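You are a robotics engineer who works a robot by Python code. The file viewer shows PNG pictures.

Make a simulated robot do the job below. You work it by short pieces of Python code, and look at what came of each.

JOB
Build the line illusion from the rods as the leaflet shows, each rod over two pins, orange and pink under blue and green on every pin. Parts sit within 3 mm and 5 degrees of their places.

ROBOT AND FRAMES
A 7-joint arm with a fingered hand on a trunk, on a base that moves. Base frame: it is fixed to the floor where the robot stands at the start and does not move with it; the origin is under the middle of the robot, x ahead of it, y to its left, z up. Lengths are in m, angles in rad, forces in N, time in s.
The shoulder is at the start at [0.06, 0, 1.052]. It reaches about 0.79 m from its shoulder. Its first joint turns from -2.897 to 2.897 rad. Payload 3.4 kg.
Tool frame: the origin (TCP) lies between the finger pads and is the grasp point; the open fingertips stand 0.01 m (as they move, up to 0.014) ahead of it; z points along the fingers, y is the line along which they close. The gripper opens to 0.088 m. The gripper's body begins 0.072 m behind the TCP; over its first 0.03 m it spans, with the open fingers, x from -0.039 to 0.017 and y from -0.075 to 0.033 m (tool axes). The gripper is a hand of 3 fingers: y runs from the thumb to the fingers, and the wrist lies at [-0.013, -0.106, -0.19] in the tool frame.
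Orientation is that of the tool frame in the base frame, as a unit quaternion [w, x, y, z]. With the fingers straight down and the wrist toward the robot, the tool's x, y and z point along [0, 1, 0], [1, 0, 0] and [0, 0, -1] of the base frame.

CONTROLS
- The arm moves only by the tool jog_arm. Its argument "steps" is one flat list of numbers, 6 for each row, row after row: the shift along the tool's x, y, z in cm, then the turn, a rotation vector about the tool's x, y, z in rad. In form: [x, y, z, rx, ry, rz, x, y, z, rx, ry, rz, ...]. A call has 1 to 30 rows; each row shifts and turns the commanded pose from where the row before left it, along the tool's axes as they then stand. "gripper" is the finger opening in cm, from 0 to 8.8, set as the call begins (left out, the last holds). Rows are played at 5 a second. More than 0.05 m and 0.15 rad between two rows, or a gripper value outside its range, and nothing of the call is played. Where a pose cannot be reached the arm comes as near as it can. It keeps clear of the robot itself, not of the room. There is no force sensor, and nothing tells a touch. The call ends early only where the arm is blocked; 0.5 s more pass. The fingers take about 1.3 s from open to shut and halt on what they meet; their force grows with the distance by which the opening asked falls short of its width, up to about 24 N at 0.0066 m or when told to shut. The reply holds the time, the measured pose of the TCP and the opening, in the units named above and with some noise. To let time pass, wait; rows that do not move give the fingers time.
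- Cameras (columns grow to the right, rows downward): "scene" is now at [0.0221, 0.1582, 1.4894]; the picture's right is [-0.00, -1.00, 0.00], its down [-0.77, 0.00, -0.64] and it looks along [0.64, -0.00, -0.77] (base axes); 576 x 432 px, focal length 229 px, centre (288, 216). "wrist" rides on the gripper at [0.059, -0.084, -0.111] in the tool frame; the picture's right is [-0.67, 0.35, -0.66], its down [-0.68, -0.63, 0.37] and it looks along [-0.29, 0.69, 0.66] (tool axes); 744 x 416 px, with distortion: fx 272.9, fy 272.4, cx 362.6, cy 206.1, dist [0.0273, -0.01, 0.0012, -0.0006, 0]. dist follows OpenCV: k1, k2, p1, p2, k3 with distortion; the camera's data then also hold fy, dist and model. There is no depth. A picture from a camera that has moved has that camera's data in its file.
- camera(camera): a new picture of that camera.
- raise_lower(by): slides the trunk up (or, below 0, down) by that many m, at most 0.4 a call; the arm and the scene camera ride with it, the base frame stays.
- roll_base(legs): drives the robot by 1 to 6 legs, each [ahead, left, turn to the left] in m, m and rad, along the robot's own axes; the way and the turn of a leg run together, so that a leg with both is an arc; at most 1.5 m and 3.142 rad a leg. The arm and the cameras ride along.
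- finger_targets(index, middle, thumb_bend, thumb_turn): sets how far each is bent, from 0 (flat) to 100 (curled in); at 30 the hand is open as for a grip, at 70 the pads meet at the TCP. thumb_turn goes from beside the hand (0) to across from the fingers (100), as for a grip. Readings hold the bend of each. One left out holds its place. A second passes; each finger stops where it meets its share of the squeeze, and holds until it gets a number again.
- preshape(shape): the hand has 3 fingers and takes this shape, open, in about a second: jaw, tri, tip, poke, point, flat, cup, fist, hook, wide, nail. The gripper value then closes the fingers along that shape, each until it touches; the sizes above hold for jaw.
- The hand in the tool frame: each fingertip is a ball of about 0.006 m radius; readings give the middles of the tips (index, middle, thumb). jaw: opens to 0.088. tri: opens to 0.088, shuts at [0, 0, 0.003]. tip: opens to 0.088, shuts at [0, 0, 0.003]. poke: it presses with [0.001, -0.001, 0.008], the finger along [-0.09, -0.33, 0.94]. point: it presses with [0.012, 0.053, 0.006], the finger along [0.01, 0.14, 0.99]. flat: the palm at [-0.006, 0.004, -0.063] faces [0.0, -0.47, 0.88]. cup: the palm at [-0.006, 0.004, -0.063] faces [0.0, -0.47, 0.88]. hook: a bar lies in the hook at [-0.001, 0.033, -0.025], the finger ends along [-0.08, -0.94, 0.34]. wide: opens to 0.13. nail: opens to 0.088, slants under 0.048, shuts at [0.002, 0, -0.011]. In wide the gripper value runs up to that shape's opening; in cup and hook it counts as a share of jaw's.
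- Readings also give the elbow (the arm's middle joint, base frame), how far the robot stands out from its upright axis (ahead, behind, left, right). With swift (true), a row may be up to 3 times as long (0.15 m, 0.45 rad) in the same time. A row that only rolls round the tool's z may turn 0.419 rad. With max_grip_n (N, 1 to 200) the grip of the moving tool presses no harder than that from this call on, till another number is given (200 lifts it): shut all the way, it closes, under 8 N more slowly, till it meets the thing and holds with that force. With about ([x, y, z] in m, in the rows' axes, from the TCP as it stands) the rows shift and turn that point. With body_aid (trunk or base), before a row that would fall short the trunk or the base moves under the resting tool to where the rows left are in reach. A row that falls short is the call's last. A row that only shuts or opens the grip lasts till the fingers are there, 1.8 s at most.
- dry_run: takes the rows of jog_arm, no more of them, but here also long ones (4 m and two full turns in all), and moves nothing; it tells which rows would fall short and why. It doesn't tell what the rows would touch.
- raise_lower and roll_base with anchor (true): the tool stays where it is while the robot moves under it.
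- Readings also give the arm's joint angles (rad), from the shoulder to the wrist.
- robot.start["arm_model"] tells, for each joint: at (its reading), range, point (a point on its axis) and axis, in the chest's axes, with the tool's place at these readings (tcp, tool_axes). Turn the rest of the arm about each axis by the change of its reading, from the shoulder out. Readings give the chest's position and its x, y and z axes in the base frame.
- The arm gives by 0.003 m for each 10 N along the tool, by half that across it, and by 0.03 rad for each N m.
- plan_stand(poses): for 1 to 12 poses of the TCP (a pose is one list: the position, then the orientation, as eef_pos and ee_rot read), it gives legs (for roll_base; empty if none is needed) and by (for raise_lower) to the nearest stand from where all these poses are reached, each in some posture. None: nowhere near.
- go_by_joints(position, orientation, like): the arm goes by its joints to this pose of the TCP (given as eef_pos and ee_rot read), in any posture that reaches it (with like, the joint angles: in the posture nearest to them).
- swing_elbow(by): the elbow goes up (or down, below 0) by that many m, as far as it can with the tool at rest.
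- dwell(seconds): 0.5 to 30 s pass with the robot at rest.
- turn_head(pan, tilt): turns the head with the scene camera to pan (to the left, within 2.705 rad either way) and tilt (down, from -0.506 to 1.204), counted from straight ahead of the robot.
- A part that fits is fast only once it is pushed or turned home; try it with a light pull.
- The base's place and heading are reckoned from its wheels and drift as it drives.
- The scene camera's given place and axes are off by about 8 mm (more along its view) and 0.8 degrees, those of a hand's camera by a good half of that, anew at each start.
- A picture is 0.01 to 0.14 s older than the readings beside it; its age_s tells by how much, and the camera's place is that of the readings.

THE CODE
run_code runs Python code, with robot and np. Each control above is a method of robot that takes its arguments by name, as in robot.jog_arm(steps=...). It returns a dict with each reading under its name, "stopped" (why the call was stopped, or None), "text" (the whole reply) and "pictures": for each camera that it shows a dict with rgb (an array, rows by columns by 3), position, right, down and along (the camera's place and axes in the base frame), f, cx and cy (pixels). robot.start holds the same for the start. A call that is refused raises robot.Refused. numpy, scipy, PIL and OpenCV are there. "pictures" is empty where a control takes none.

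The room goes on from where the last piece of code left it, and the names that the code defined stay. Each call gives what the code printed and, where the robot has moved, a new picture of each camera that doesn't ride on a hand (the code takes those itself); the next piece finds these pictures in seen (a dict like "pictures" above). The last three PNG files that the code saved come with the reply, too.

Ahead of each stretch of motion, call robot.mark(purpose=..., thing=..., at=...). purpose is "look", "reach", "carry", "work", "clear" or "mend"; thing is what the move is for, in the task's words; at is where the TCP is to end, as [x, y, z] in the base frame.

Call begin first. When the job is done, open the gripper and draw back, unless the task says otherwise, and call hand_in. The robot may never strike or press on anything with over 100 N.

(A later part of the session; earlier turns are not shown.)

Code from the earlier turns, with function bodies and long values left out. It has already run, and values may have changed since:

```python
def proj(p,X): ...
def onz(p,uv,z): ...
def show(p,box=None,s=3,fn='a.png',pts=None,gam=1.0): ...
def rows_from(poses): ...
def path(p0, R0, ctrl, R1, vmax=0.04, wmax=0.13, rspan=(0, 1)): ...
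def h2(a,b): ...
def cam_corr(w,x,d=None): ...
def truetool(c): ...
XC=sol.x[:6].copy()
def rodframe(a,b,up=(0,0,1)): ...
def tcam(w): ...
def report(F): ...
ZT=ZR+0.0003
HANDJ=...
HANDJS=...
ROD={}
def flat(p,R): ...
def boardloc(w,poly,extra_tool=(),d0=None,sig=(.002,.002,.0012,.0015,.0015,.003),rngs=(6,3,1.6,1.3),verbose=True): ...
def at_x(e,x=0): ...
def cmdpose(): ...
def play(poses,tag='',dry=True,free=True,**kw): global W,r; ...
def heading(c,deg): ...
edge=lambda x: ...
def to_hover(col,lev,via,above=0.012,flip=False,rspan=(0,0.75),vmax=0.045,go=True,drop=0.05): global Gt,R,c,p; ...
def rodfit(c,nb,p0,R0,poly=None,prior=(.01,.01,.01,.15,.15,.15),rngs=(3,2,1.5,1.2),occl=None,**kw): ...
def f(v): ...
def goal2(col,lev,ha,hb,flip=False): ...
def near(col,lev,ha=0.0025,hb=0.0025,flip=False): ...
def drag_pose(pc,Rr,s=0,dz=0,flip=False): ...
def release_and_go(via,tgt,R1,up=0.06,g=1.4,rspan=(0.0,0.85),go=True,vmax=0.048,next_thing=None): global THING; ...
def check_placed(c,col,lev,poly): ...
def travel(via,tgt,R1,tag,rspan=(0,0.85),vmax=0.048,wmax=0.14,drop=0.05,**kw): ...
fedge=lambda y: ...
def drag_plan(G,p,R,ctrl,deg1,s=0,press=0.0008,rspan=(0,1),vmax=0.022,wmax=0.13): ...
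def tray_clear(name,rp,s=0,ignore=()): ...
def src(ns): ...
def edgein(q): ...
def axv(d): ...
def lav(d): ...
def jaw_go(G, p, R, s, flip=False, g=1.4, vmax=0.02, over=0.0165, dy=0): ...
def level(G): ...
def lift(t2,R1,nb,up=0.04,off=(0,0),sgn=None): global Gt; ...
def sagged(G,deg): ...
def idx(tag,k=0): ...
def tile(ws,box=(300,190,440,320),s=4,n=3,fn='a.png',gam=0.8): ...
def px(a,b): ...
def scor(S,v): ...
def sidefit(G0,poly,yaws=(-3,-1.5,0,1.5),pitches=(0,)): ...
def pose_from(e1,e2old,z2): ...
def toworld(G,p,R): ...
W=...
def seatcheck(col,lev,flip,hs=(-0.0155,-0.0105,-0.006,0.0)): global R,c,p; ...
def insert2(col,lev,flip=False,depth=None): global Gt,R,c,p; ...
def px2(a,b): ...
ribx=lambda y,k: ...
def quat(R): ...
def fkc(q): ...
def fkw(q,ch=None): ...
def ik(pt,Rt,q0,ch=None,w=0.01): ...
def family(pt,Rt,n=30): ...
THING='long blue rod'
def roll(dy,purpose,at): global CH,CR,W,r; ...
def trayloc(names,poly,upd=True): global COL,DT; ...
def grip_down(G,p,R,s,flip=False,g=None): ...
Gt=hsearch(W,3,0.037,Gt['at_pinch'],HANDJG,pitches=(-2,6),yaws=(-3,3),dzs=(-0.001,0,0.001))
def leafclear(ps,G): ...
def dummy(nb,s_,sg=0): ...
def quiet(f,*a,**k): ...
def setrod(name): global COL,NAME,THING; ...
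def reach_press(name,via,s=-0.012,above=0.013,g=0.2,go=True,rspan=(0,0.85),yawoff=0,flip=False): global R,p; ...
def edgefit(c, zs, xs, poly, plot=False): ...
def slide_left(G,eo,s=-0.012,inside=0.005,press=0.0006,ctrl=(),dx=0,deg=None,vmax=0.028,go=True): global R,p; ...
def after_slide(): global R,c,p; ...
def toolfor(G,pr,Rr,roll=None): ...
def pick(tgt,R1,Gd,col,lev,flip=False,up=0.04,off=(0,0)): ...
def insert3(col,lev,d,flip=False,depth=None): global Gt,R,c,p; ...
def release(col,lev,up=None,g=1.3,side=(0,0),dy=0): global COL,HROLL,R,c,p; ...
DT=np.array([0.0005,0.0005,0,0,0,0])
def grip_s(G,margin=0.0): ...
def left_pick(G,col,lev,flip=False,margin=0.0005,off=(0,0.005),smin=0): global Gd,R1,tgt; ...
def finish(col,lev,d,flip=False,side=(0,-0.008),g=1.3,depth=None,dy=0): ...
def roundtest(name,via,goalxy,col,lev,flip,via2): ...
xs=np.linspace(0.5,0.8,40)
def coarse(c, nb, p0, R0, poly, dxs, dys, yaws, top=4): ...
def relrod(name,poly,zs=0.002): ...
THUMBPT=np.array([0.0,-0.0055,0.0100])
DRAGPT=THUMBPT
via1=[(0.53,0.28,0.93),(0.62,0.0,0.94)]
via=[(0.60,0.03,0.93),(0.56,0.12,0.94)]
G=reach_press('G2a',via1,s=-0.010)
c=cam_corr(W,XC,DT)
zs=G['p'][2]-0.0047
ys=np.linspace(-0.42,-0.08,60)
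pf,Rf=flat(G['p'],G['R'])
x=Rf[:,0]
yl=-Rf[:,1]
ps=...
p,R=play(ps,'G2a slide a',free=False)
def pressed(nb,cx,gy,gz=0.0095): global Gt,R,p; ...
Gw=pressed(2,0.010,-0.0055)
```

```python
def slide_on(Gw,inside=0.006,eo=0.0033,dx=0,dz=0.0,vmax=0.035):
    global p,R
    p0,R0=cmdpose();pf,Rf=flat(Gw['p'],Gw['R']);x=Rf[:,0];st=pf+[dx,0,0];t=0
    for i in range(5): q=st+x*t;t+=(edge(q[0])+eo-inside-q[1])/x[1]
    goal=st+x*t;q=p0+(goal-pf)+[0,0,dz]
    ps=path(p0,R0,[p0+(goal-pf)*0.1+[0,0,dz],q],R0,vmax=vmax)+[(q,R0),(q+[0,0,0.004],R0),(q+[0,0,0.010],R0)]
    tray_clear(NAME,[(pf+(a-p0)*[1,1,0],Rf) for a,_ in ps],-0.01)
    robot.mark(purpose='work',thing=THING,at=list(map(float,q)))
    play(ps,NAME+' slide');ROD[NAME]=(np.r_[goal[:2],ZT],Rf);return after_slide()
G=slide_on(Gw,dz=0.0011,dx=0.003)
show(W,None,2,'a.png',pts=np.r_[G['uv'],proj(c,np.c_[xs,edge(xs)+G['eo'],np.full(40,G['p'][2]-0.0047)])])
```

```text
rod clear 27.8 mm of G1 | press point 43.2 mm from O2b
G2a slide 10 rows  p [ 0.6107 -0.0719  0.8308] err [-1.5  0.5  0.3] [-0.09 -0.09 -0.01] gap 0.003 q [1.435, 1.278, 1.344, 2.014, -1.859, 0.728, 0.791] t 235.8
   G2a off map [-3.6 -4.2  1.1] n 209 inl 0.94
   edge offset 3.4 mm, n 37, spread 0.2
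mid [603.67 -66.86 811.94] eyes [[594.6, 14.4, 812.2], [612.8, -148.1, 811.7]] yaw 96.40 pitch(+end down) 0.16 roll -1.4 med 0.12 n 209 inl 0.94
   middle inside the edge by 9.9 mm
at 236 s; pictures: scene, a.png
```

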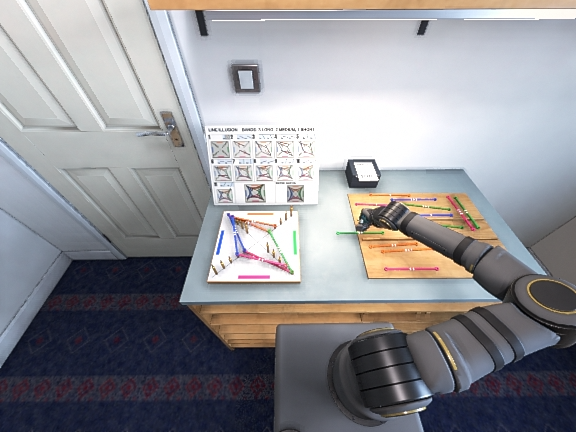

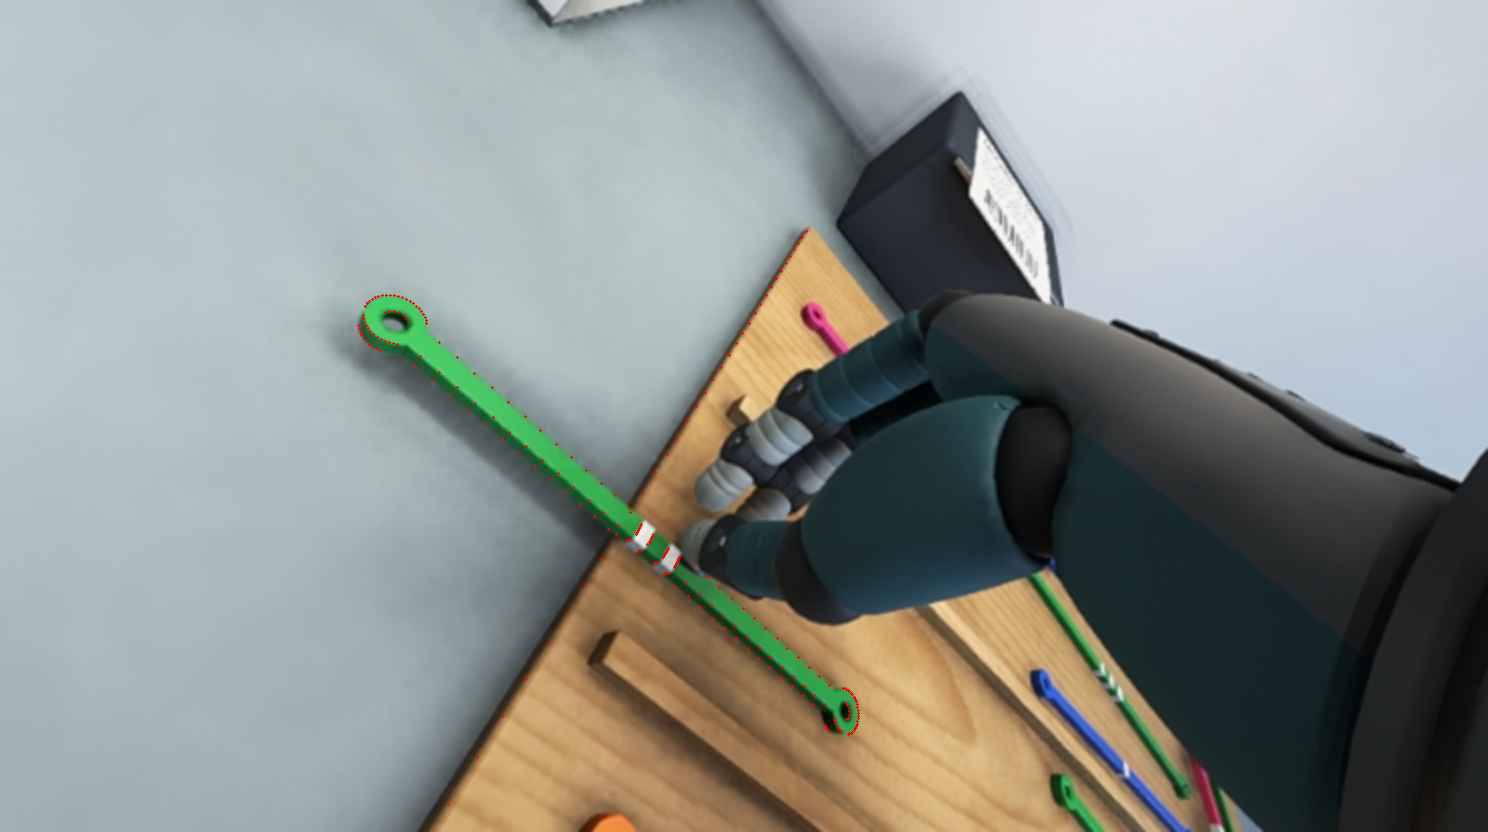

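```python
THUMBPT=np.array([0.0,-0.0055,0.0114]);DRAGPT=THUMBPT
left_pick(G,'G',1,flip=True,off=(0,0.006))
ps=to_hover('G',1,via,above=0.012,flip=True,go=False,drop=0.03);leafclear(ps,Gt)
show(W,None,2,'a.png',pts=Gt['uv'])
```

```text
jaw down 5 rows  p [ 0.5996 -0.0397  0.8133] err [ 0.2 -0.4 -0.2] [ 0.2  -0.01 -0.21] gap 0.0133 q [1.389, 1.312, 1.314, 2.086, -2.012, 0.766, 0.962] t 237.2
   at pinch [0.  1.4 1.8] inl 0.96 145
mid [-27.13   1.24   1.85] eyes [[54.6, 1.7, 1.8], [-108.9, 0.8, 1.9]] yaw 0.32 pitch(+end down) -0.05 roll 1.1 med 0.16 n 145 inl 0.96
close 4 rows  p [ 0.5996 -0.0397  0.8132] err [ 0.2 -0.3 -0.3] [ 0.21 -0.01 -0.21] gap 0.0051 q [1.389, 1.312, 1.312, 2.086, -2.012, 0.766, 0.962] t 238.6
mid [-27.39   2.42   1.3 ] eyes [[54.4, 3.1, 1.4], [-109.1, 1.8, 1.2]] yaw 0.47 pitch(+end down) 0.09 roll -3.5 med 0.16 n 152 inl 0.98
    at pinch [0.  2.6 1.3]
lift 4 rows  p [ 0.5991 -0.0337  0.8539] err [-0.3 -0.4  0.3] [ 0.28 -0.05 -0.26] gap 0.0047 q [1.412, 1.255, 1.419, 2.105, -1.881, 0.815, 0.911] t 240.0
mid [-27.73   1.85   1.34] eyes [[54.0, 1.6, -0.5], [-109.5, 2.1, 3.2]] yaw -0.21 pitch(+end down) -1.30 roll -3.0 med 0.18 n 149 inl 0.96
    at pinch [0.  1.7 0.7]
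  clearance hand 20.4 mm G0 6 16 | rod 10.8 mm (np.str_('SE2'), 16)
  rows 17 yaw -70.3
every row is in reach
fingertips at the last pose, as now bent (base frame): [[0.542, 0.219, 0.859], [0.528, 0.214, 0.86], [0.533, 0.23, 0.86]]
  ahead of the leaflet foot by 119 mm
at 240 s; pictures: scene, a.png
```

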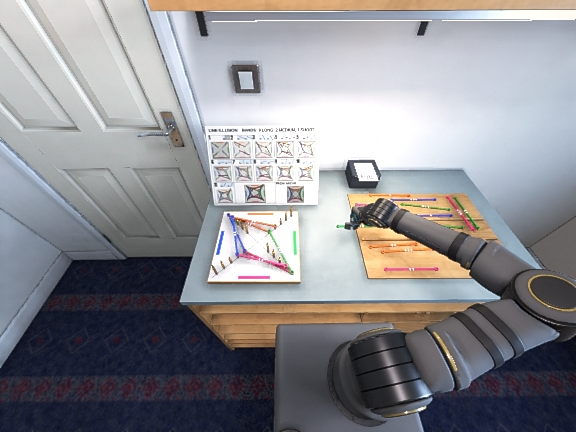

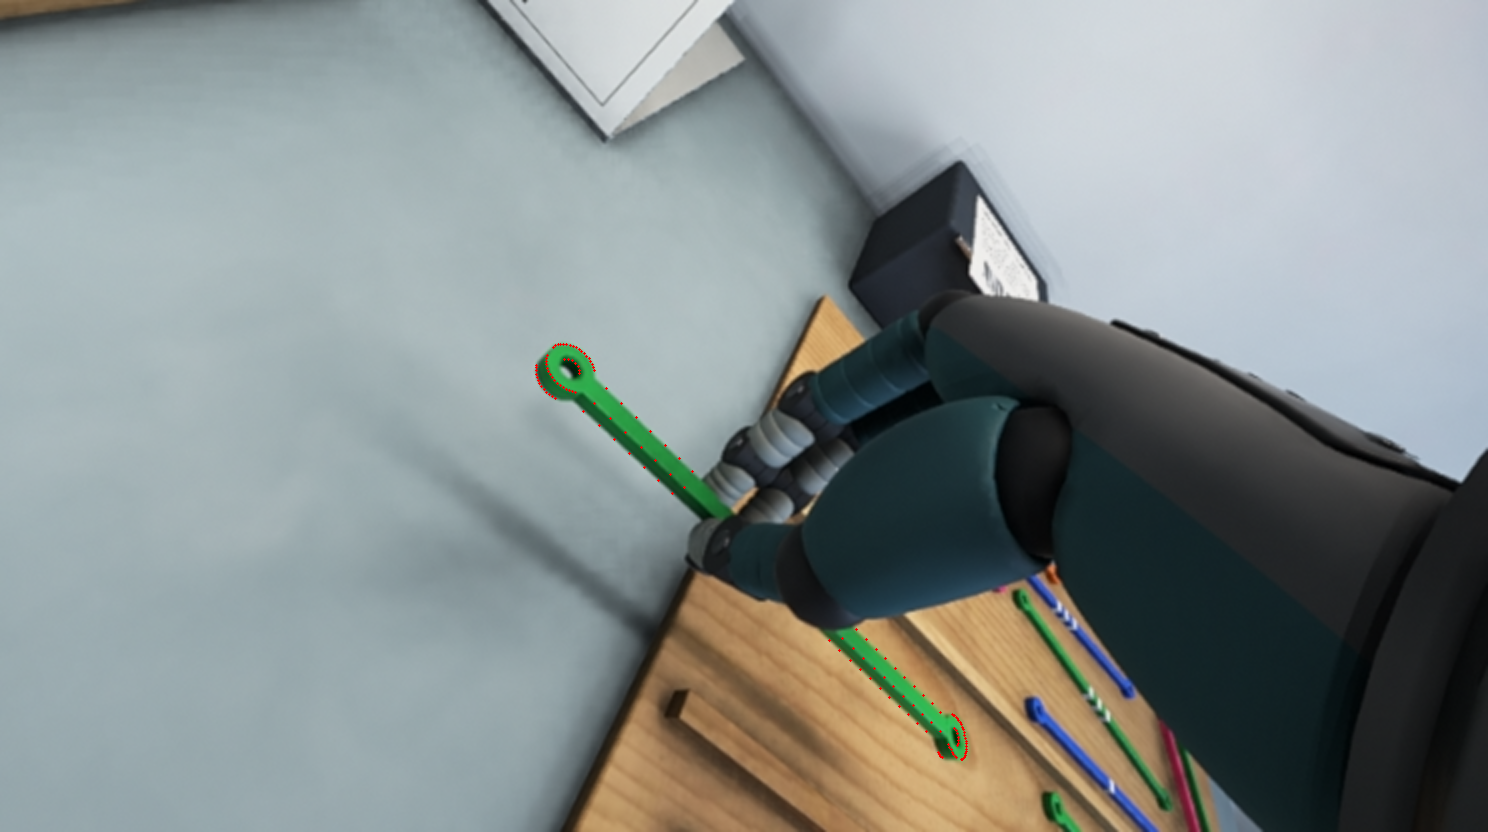

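```python
DBO=np.array([0.0025,0.0008,0.0008,0,0,0])
def approach(col,lev,via,flip=False,above=0.011,drop=0.03,h=0.0035):
    d=to_hover(col,lev,via,above=above,flip=flip,drop=drop)
    show(W,None,2,'a.png',pts=np.r_[Gt['uv'],c['uvb']])
    assert Gt['inl']>0.6 and abs(d[:,:2]).max()<12,'check'
    d=near(col,lev,h,h,flip)
    show(W,(120,40,580,416),3,'a.png',pts=np.r_[Gt['uv'],c['uvb']],gam=0.7);return d
d=approach('G',1,via,True)
```

```text
clearance hand 19.4 mm G0 6 16 | rod 10.3 mm (np.str_('SE1'), 16)
  rows 17 yaw -70.3
G1 hover 17 rows  p [0.5357 0.2244 0.862 ] err [ 1.4  0.4 -0.4] [-0.19  0.04 -0.29] gap 0.0035 q [0.0, 1.056, 1.016, 1.466, -1.288, 1.709, 2.567] t 244.8
mid [-27.46   1.12   4.15] eyes [[53.8, 1.5, -5.1], [-108.7, 0.8, 13.4]] yaw 0.24 pitch(+end down) -6.48 roll -3.5 med 0.15 n 154 inl 0.90
    at pinch [0.  1.2 1. ]
  board d [ 1.5  1.3  0.8  0.6 -2.4 -3.8] n 176 med 0.16 inl 0.94
  eye-pin (along, across, underside over tip) +end [ 1.1  1.1 15.3]  -end [ 1.6  2.1 -0. ]
G1 near 4 rows  p [0.5359 0.2219 0.8546] err [-1.  -2.3 -1.3] [ 0.44 -0.11  0.12] gap 0.0025 q [-0.019, 1.1, 1.002, 1.384, -1.257, 1.745, 2.475] t 246.3
mid [-27.58   1.47   4.8 ] eyes [[53.8, 2.2, -2.9], [-109.0, 0.7, 12.5]] yaw 0.51 pitch(+end down) -5.43 roll -1.0 med 0.16 n 156 inl 0.83
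    at pinch [0.  1.7 2.2]
  board d [ 1.3  1.1  1.2  0.5 -3.9 -3.7] n 177 med 0.15 inl 0.96
  eye-pin (along, across, underside over tip) +end [-0.3 -2.3  1.1]  -end [-0.5 -0.5  3.8]
at 246 s; pictures: scene, a.png
```

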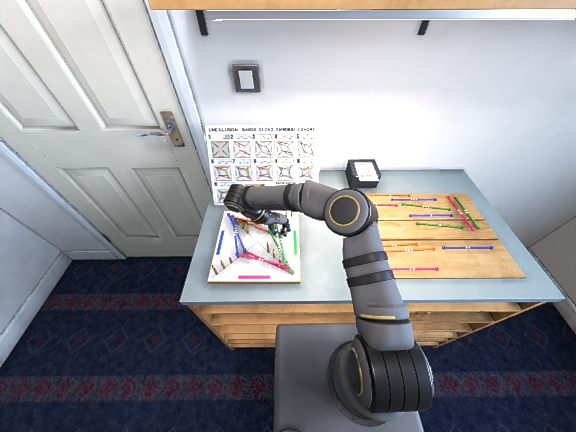

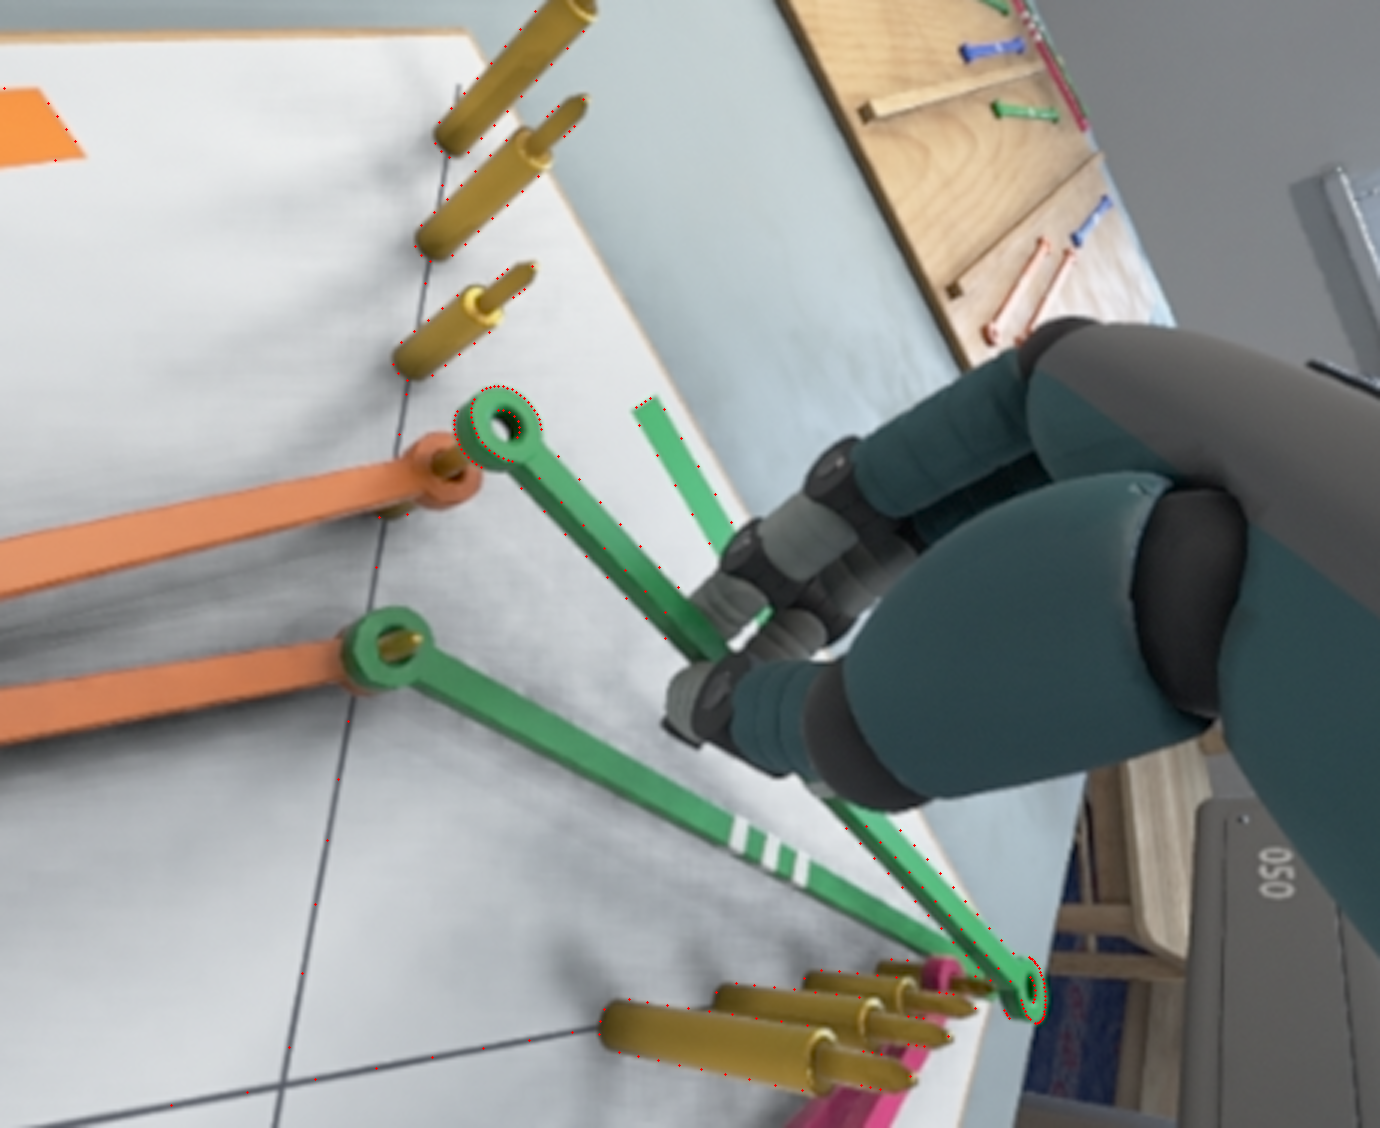

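```python
d,G=finish('G',1,d,flip=True,side=(0.004,-0.010))
```

```text
G1 insert 6 rows  p [0.5351 0.2245 0.8451] err [-1.8 -0.5  0. ] [-0.18 -0.34 -0.39] gap 0.0033 q [-0.033, 1.108, 0.983, 1.396, -1.274, 1.724, 2.492] t 248.0
  board d [ 1.7  0.1  1.1  0.3 -2.6 -3.6] n 171 med 0.18 inl 0.95
   inl 0.78 n 126
  eye-pin (along, across, underside over tip) +end [-0.1  0.6 -5.1]  -end [-0.3  0.2 -9.5]
  clearance hand 18.1 mm G0 6 0 
release 5 rows  p [0.5394 0.2153 0.8921] err [ 1.6  1.2 -1.9] [-0.01  0.01 -0.14] gap 0.0112 q [-0.002, 0.984, 0.991, 1.41, -1.197, 1.754, 2.421] t 250.4
  board d [ 1.5  0.3  1.7  0.4 -0.1 -4.7] n 177 med 0.19 inl 0.92
  placed G 1 eye errors mm [[0.6, 0.1, 0.6], [0.3, 0.1, 1.2]] n 186 inl 0.84
at 250 s; pictures: scene, a.png, b.png
```

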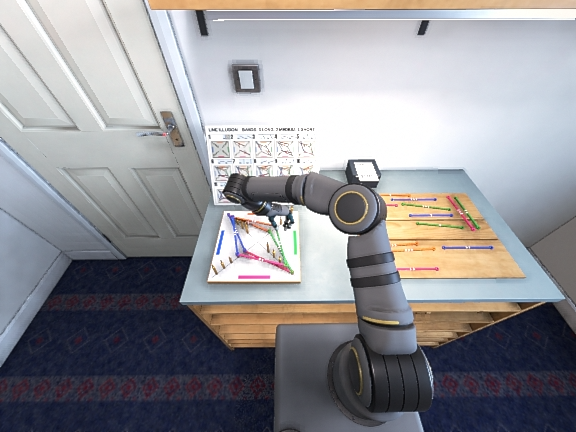

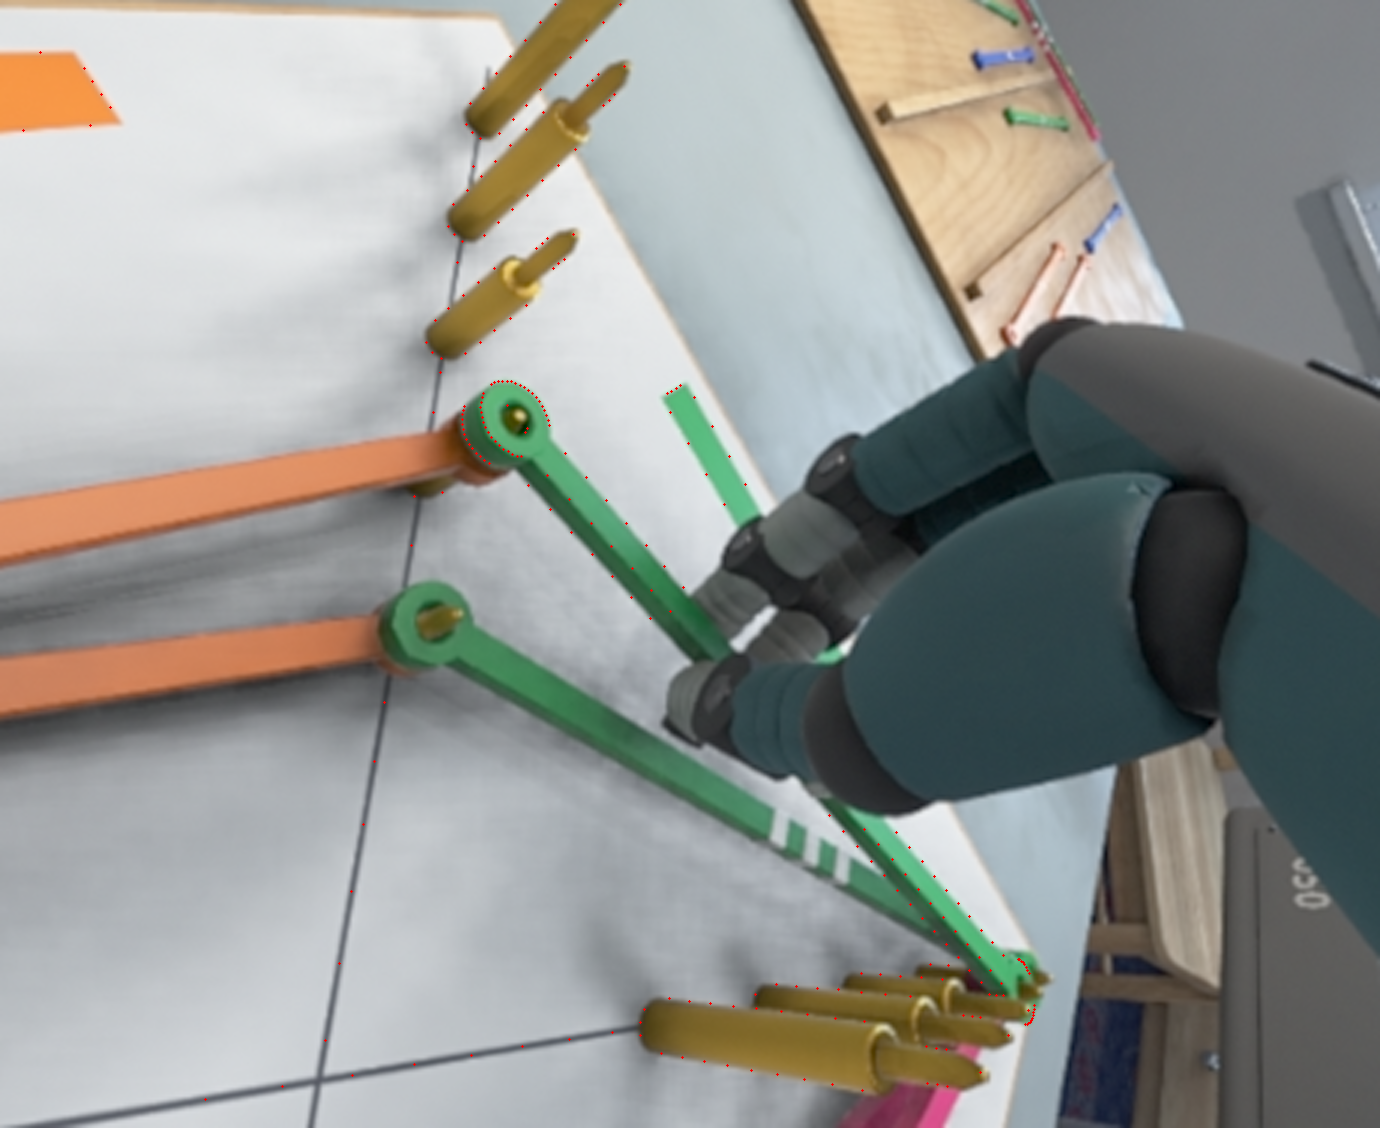

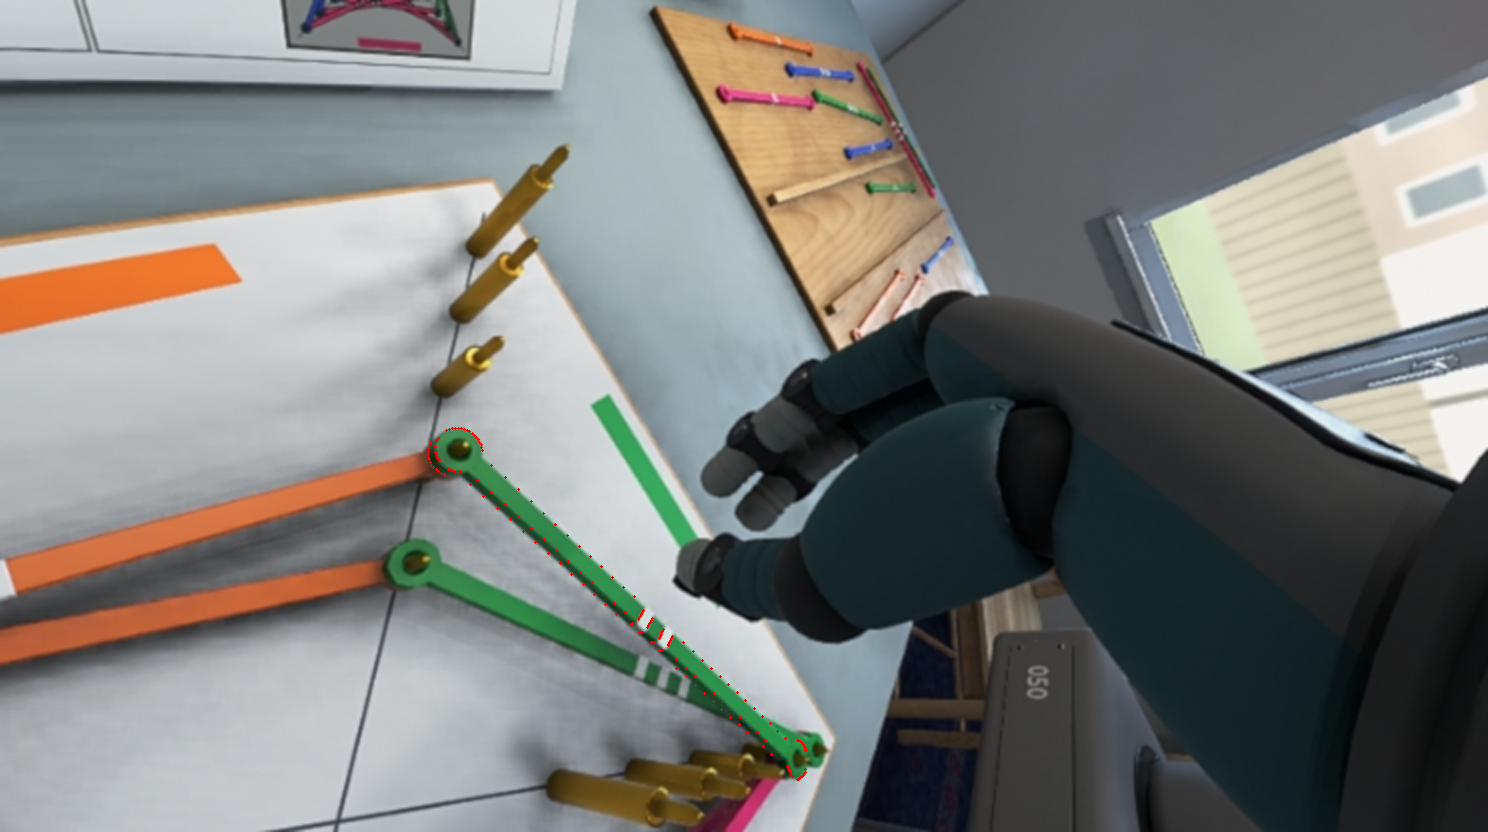

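```python
setrod('P1')
roll(-0.10,'reach',[0.76,-0.155,0.82])
cb=boardloc(W,HANDJ,d0=DBO);trayloc(['P1','O1'],HANDJ,upd=False)
via1=[(0.60,0.08,0.92),(0.70,-0.05,0.92)];via=[(0.66,0.02,0.93),(0.52,0.16,0.94)]
roundtest('P1',via1,(0.747,-0.046),'P',2,False,via)
```

```text
None [0.1074, -0.1165, 0.119] [0.5491, 0.1166, 0.8919] 0.0112 251.6
  board d [ 2.4  0.6  0.8 -0.5  0.3 -2.4] n 68 med 0.10 inl 0.93
   P1 [[-0.6, -3.0, -1.0], [-1.7, -3.1, 0.5]] 200 0.85
   O1 [[-1.9, -1.7, 0.2], [-1.2, -1.6, 0.3]] 193 0.72
  clearance hand 95.6 mm G1 7 0 
15 every row is in reach
fingertips at the last pose, as now bent (base frame): [[0.771, -0.153, 0.832], [0.772, -0.168, 0.832], [0.746, -0.161, 0.832]]
15 every row is in reach
fingertips at the last pose, as now bent (base frame): [[0.452, 0.315, 0.85], [0.453, 0.3, 0.85], [0.428, 0.307, 0.85]]
at 252 s; pictures: scene
```

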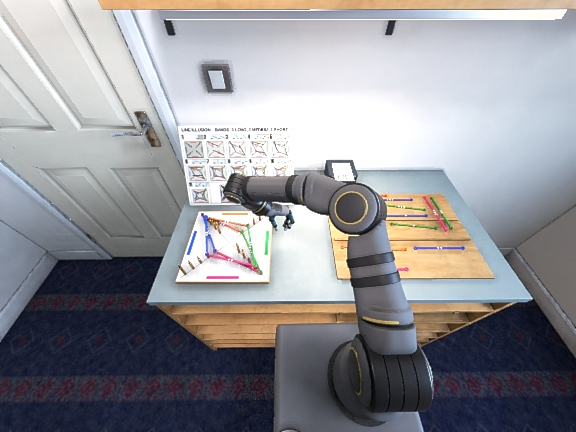

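```python
DT=np.array([0.001,0.001,0,0,0,0])
G=reach_press('P1',via1,s=-0.010,above=0.011)
c=cam_corr(W,XC,DT);zs=G['p'][2]-0.0047;eo=edgefit(c,zs,np.linspace(0.70,0.79,30),HANDJS)
show(W,None,2,'a.png',pts=np.r_[G['uv'],proj(c,np.c_[xs,edge(xs)+eo,np.full(40,zs)])])
```

```text
clearance hand 95.6 mm G1 7 0 
P1 hover 14 rows  p [ 0.7583 -0.1573  0.8328] err [-0.4 -1.7 -0.4] [-0.03  0.02 -0.09] gap 0.0007 q [0.887, 1.225, 1.07, 1.335, -1.428, 0.609, 0.548] t 254.9
   P1 off map [0.  2.  0.7] n 195 inl 0.99
mid [ 753.55 -143.    811.58] eyes [[748.4, -63.9, 811.6], [758.7, -222.1, 811.6]] yaw 93.69 pitch(+end down) -0.00 roll -2.3 med 0.13 n 195 inl 0.99
   edge offset 3.6 mm, n 29, spread 0.0
at 255 s; pictures: scene, a.png
```

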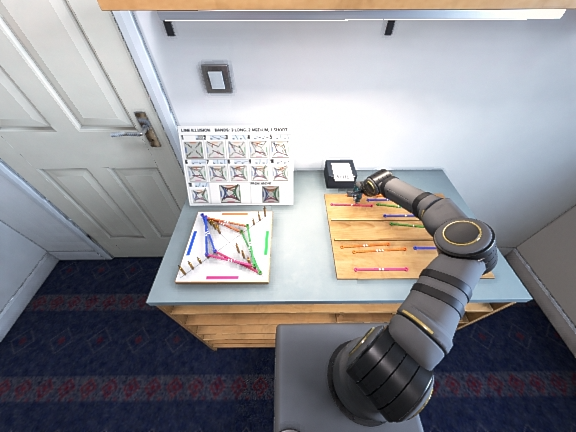

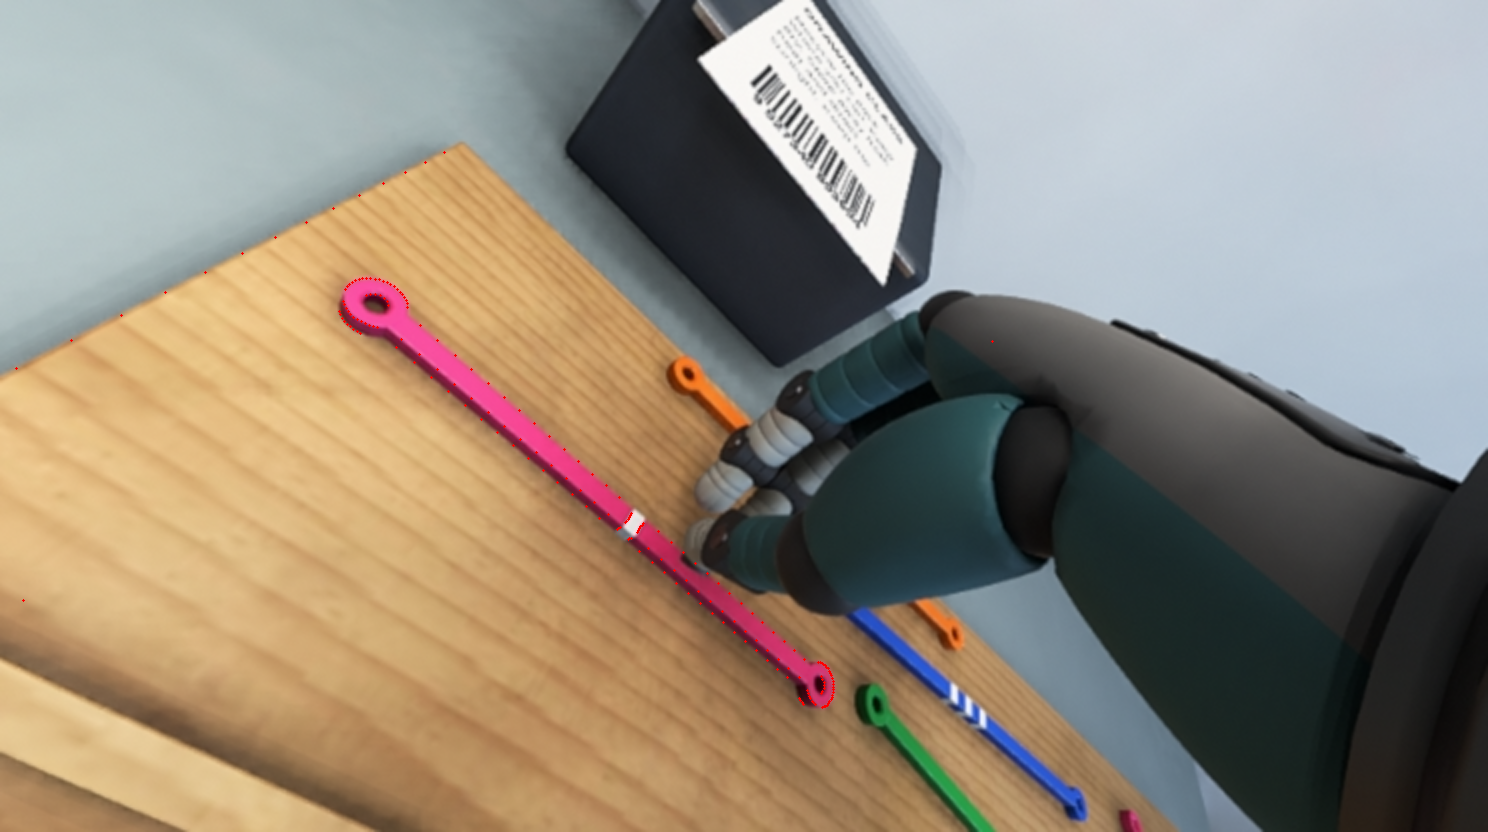

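```python
def slide_left(G,eo,s=-0.010,inside=0.004,press=0.0012,ctrl=(),dx=0,deg=None,vmax=0.032,go=True,lean=0):
    global p,R
    p,R=truetool(cam_corr(W,XC,DT))
    pf,Rf=flat(G['p'],G['R']);x=Rf[:,0] if deg is None else heading(pf,deg)[1][:,0];hd=np.degrees(np.arctan2(x[1],x[0]))-90
    st=pf+[dx,0,0];t=0
    for i in range(5): q=st+x*t;t+=(edge(q[0])+eo-inside-q[1])/x[1]
    goal=(st+x*t)[:2]
    ps,rp=drag_plan(G,p,R,[np.array(k) for k in ctrl]+[goal],hd,s=s,press=press,vmax=vmax)
    if p[2]-ps[1][0][2]<0.004: ps=ps[:1]+ps[2:]
    q,Rq=ps[-1];ps+=[(q,Rq),(q+[0,0,0.004],Rq),(q+[0,0,0.009],Rq)]
    tray_clear(NAME,rp,s)
    if not go: print(robot.dry_run(steps=rows_from(ps))['text']);return ps,rp
    robot.mark(purpose='work',thing=THING,at=list(map(float,q)))
    play(ps,NAME+' slide')
    ROD[NAME]=(np.r_[goal,ZT],rp[-1][1]);G=after_slide()
    xs=np.linspace(0.45,0.8,50);show(W,None,2,'a.png',pts=np.r_[G['uv'],proj(c,np.c_[xs,edge(xs)+G['eo'],np.full(50,G['p'][2]-0.0047)])]);return G
G=slide_left(G,eo,inside=0.004,dx=-0.005)
```

```text
rod clear 18.9 mm of G3a | press point 51.5 mm from O1
P1 slide 11 rows  p [ 0.7476 -0.0559  0.8319] err [-0.8 -0.5  1.1] [-0.03  0.1   0.12] gap 0.0014 q [0.698, 1.159, 1.025, 1.426, -1.587, 0.648, 0.913] t 257.5
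   P1 off map [  9.2 -48.2  -2.9] n 198 inl 0.33
   edge offset 3.0 mm, n 37, spread 0.2
mid [751.43 -93.95 807.93] eyes [[745.6, -14.9, 807.9], [757.3, -173.0, 807.9]] yaw 94.23 pitch(+end down) 0.00 roll -0.1 med 0.27 n 198 inl 0.33
   middle inside the edge by 52.6 mm
at 257 s; pictures: scene, a.png
```

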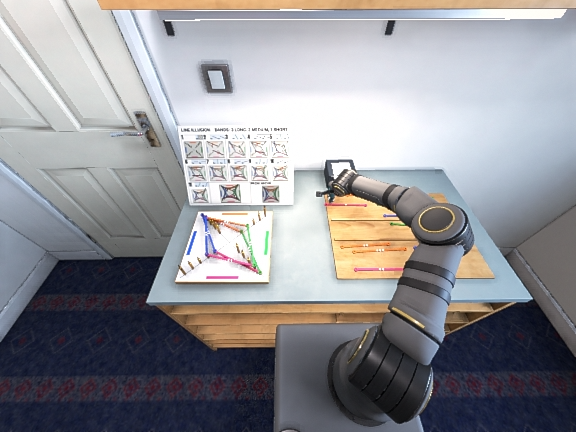

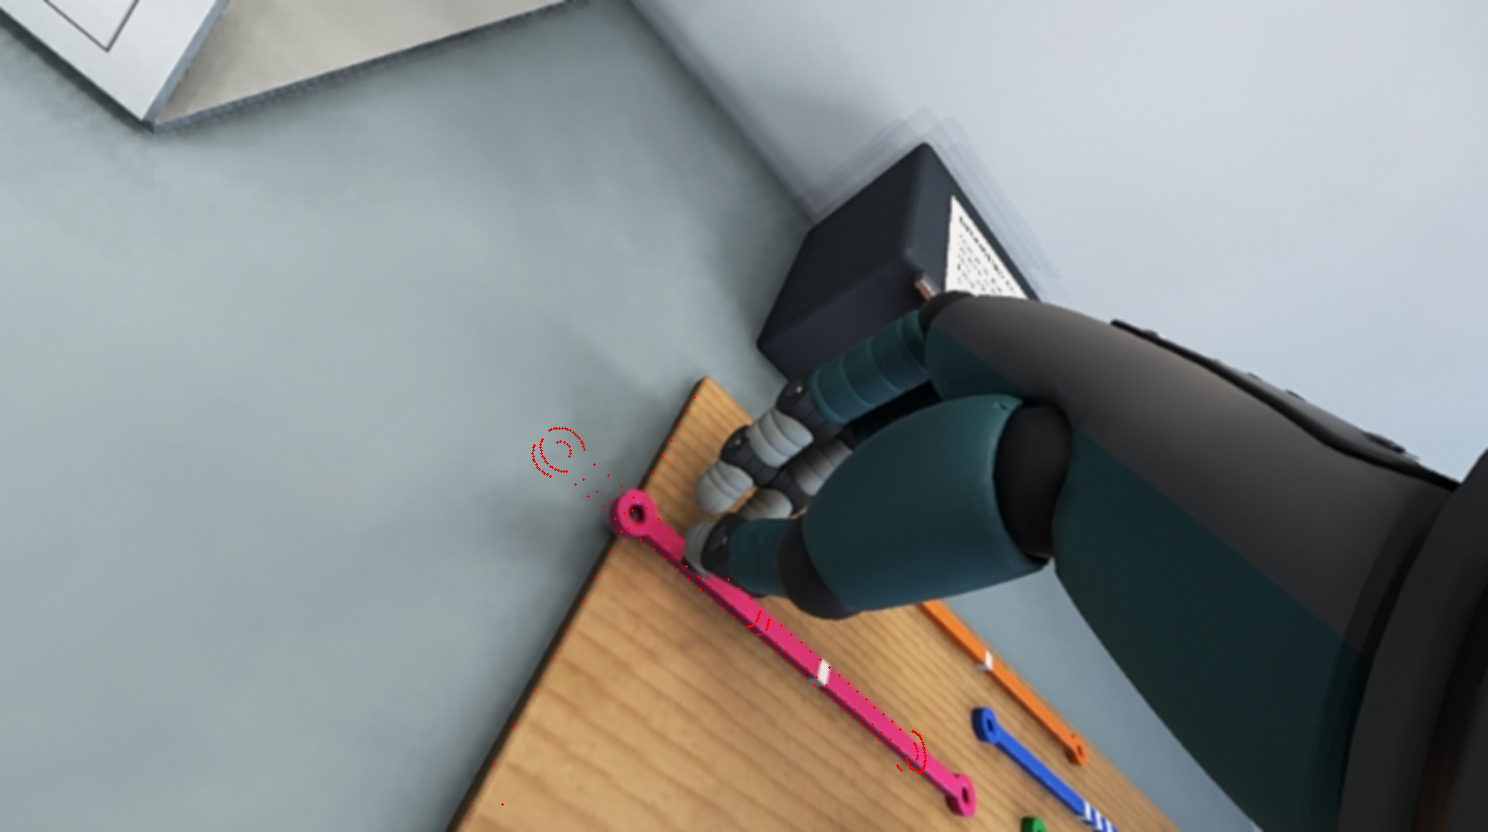

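```python
c=cam_corr(W,XC,DT);a,b=onz(c,[h2(637,511),h2(963,795)],ZT+0.0005);ROD['P1']=rodframe(a,b)
G,p,R=relrod('P1',HANDJS);report(G);eo=edgefit(c,G['p'][2]-0.0047,np.linspace(0.70,0.79,30),HANDJS)
THUMBPT=np.array([0.0,-0.0055,0.0100]);DRAGPT=THUMBPT
pf,Rf=flat(G['p'],G['R']);pf[2]=G['p'][2];t0,R0=drag_pose(pf,Rf,-0.010,0.008)
back=path(p,R,[(p+t0)/2+[0,0,0.004],t0],R0,vmax=0.035)
x=Rf[:,0];t=0
for i in range(5): q=pf+x*t;t+=(edge(q[0])+eo-0.004-q[1])/x[1]
goal=(pf+x*t)[:2]
ps,rp=drag_plan(G,t0,R0,[goal],np.degrees(np.arctan2(x[1],x[0]))-90,s=-0.010,press=0.0012,vmax=0.028)
q,Rq=ps[-1];ps=back+ps[2:]+[(q,Rq),(q+[0,0,0.005],Rq),(q+[0,0,0.011],Rq)]
robot.mark(purpose='mend',thing=THING,at=list(map(float,q)))
play(ps,'P1 slide 2');ROD[NAME]=(np.r_[goal,ZT],rp[-1][1]);G=after_slide()
show(W,None,2,'a.png',pts=np.r_[G['uv'],proj(c,np.c_[xs,edge(xs)+G['eo'],np.full(40,G['p'][2]-0.0047)])])
```

```text
P1 off map [ 0.1 -0.9  0.4] n 196 inl 0.94
mid [ 751.02 -119.38  811.75] eyes [[745.2, -40.3, 811.8], [756.9, -198.5, 811.7]] yaw 94.23 pitch(+end down) 0.04 roll -2.6 med 0.14 n 196 inl 0.94
   edge offset 4.4 mm, n 27, spread 0.2
P1 slide 2 13 rows  p [ 0.7497 -0.0545  0.8308] err [-2.1 -0.3 -0.7] [ 0.04 -0.08  0.1 ] gap 0.0024 q [0.677, 1.175, 1.002, 1.403, -1.583, 0.628, 0.901] t 260.5
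   P1 off map [-0.6  2.1  1. ] n 195 inl 0.98
   edge offset 4.4 mm, n 33, spread 0.2
mid [744.9  -42.46 811.9 ] eyes [[737.9, 36.5, 812.0], [751.9, -121.5, 811.8]] yaw 95.08 pitch(+end down) 0.07 roll -1.6 med 0.16 n 195 inl 0.98
   middle inside the edge by 1.8 mm
at 261 s; pictures: scene, a.png
```

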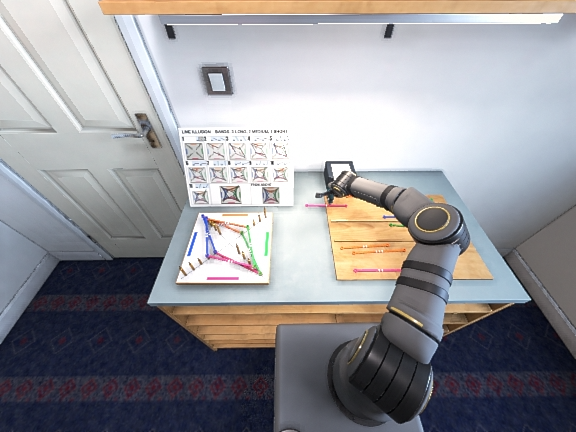

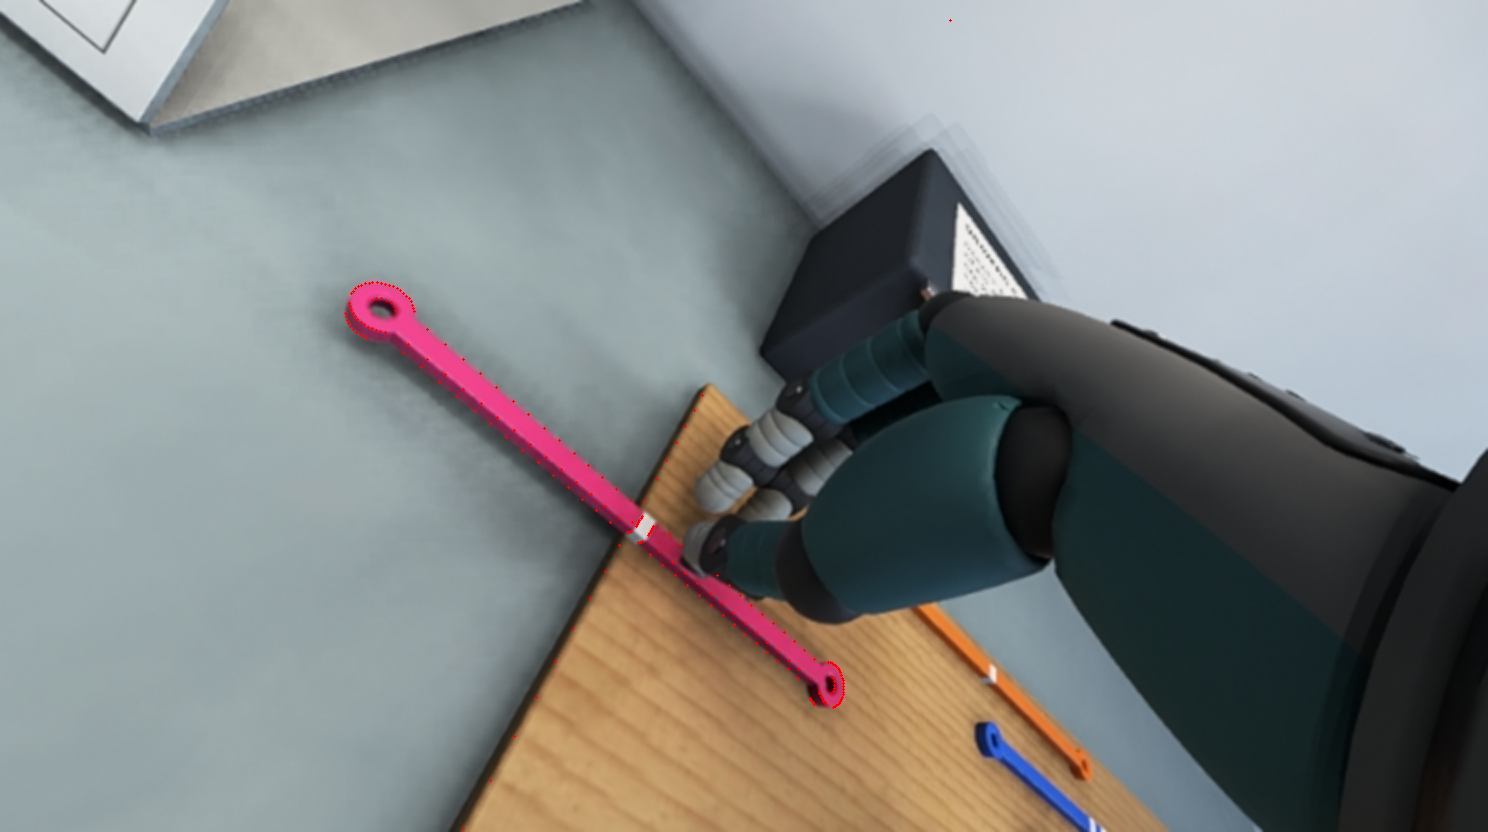

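```python
left_pick(G,'P',2,off=(-0.012,0.0))
via=[(0.68,-0.02,0.92),(0.60,0.06,0.94),(0.50,0.17,0.94)]
ps=to_hover('P',2,via,above=0.013,go=False,drop=0.035);leafclear(ps,Gt)
show(W,None,2,'a.png',pts=Gt['uv'])
```

```text
jaw down 5 rows  p [ 0.7409 -0.0238  0.8133] err [-1.  -1.1 -0.2] [-0.05 -0.02 -0.2 ] gap 0.0134 q [0.623, 1.182, 0.977, 1.436, -1.66, 0.623, 1.014] t 262.0
   at pinch [-0.   2.4  2.4] inl 0.98 140
mid [-18.88   2.35   2.39] eyes [[60.4, 2.6, 2.4], [-98.2, 2.1, 2.4]] yaw 0.17 pitch(+end down) -0.02 roll 1.1 med 0.13 n 140 inl 0.98
close 4 rows  p [ 0.7438 -0.0249  0.8134] err [ 0.6 -2.4  0.7] [-0.12 -0.12 -0.14] gap 0.0041 q [0.616, 1.187, 0.977, 1.424, -1.655, 0.625, 1.005] t 263.3
mid [-19.07   1.82   1.6 ] eyes [[60.1, 5.7, 1.8], [-98.3, -2.1, 1.4]] yaw 2.83 pitch(+end down) 0.13 roll -2.0 med 0.12 n 149 inl 1.00
    at pinch [0.  2.8 1.6]
lift 4 rows  p [ 0.7304 -0.0248  0.8521] err [-0.7 -2.3 -0.6] [-0.1  -0.05 -0.18] gap 0.0049 q [0.674, 1.079, 1.03, 1.515, -1.578, 0.658, 0.986] t 264.7
mid [-18.85   1.8    1.18] eyes [[60.3, 6.6, 2.8], [-98.0, -3.0, -0.4]] yaw 3.46 pitch(+end down) 1.16 roll -1.7 med 0.15 n 150 inl 1.00
    at pinch [0.  2.9 1.6]
  clearance hand 28.1 mm P1 3 14 | rod 12.3 mm (np.str_('SW2'), 14)
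  rows 15 yaw 9.3
every row is in reach
fingertips at the last pose, as now bent (base frame): [[0.444, 0.309, 0.873], [0.446, 0.296, 0.873], [0.43, 0.302, 0.874]]
  ahead of the leaflet foot by 61 mm
at 265 s; pictures: scene, a.png
```

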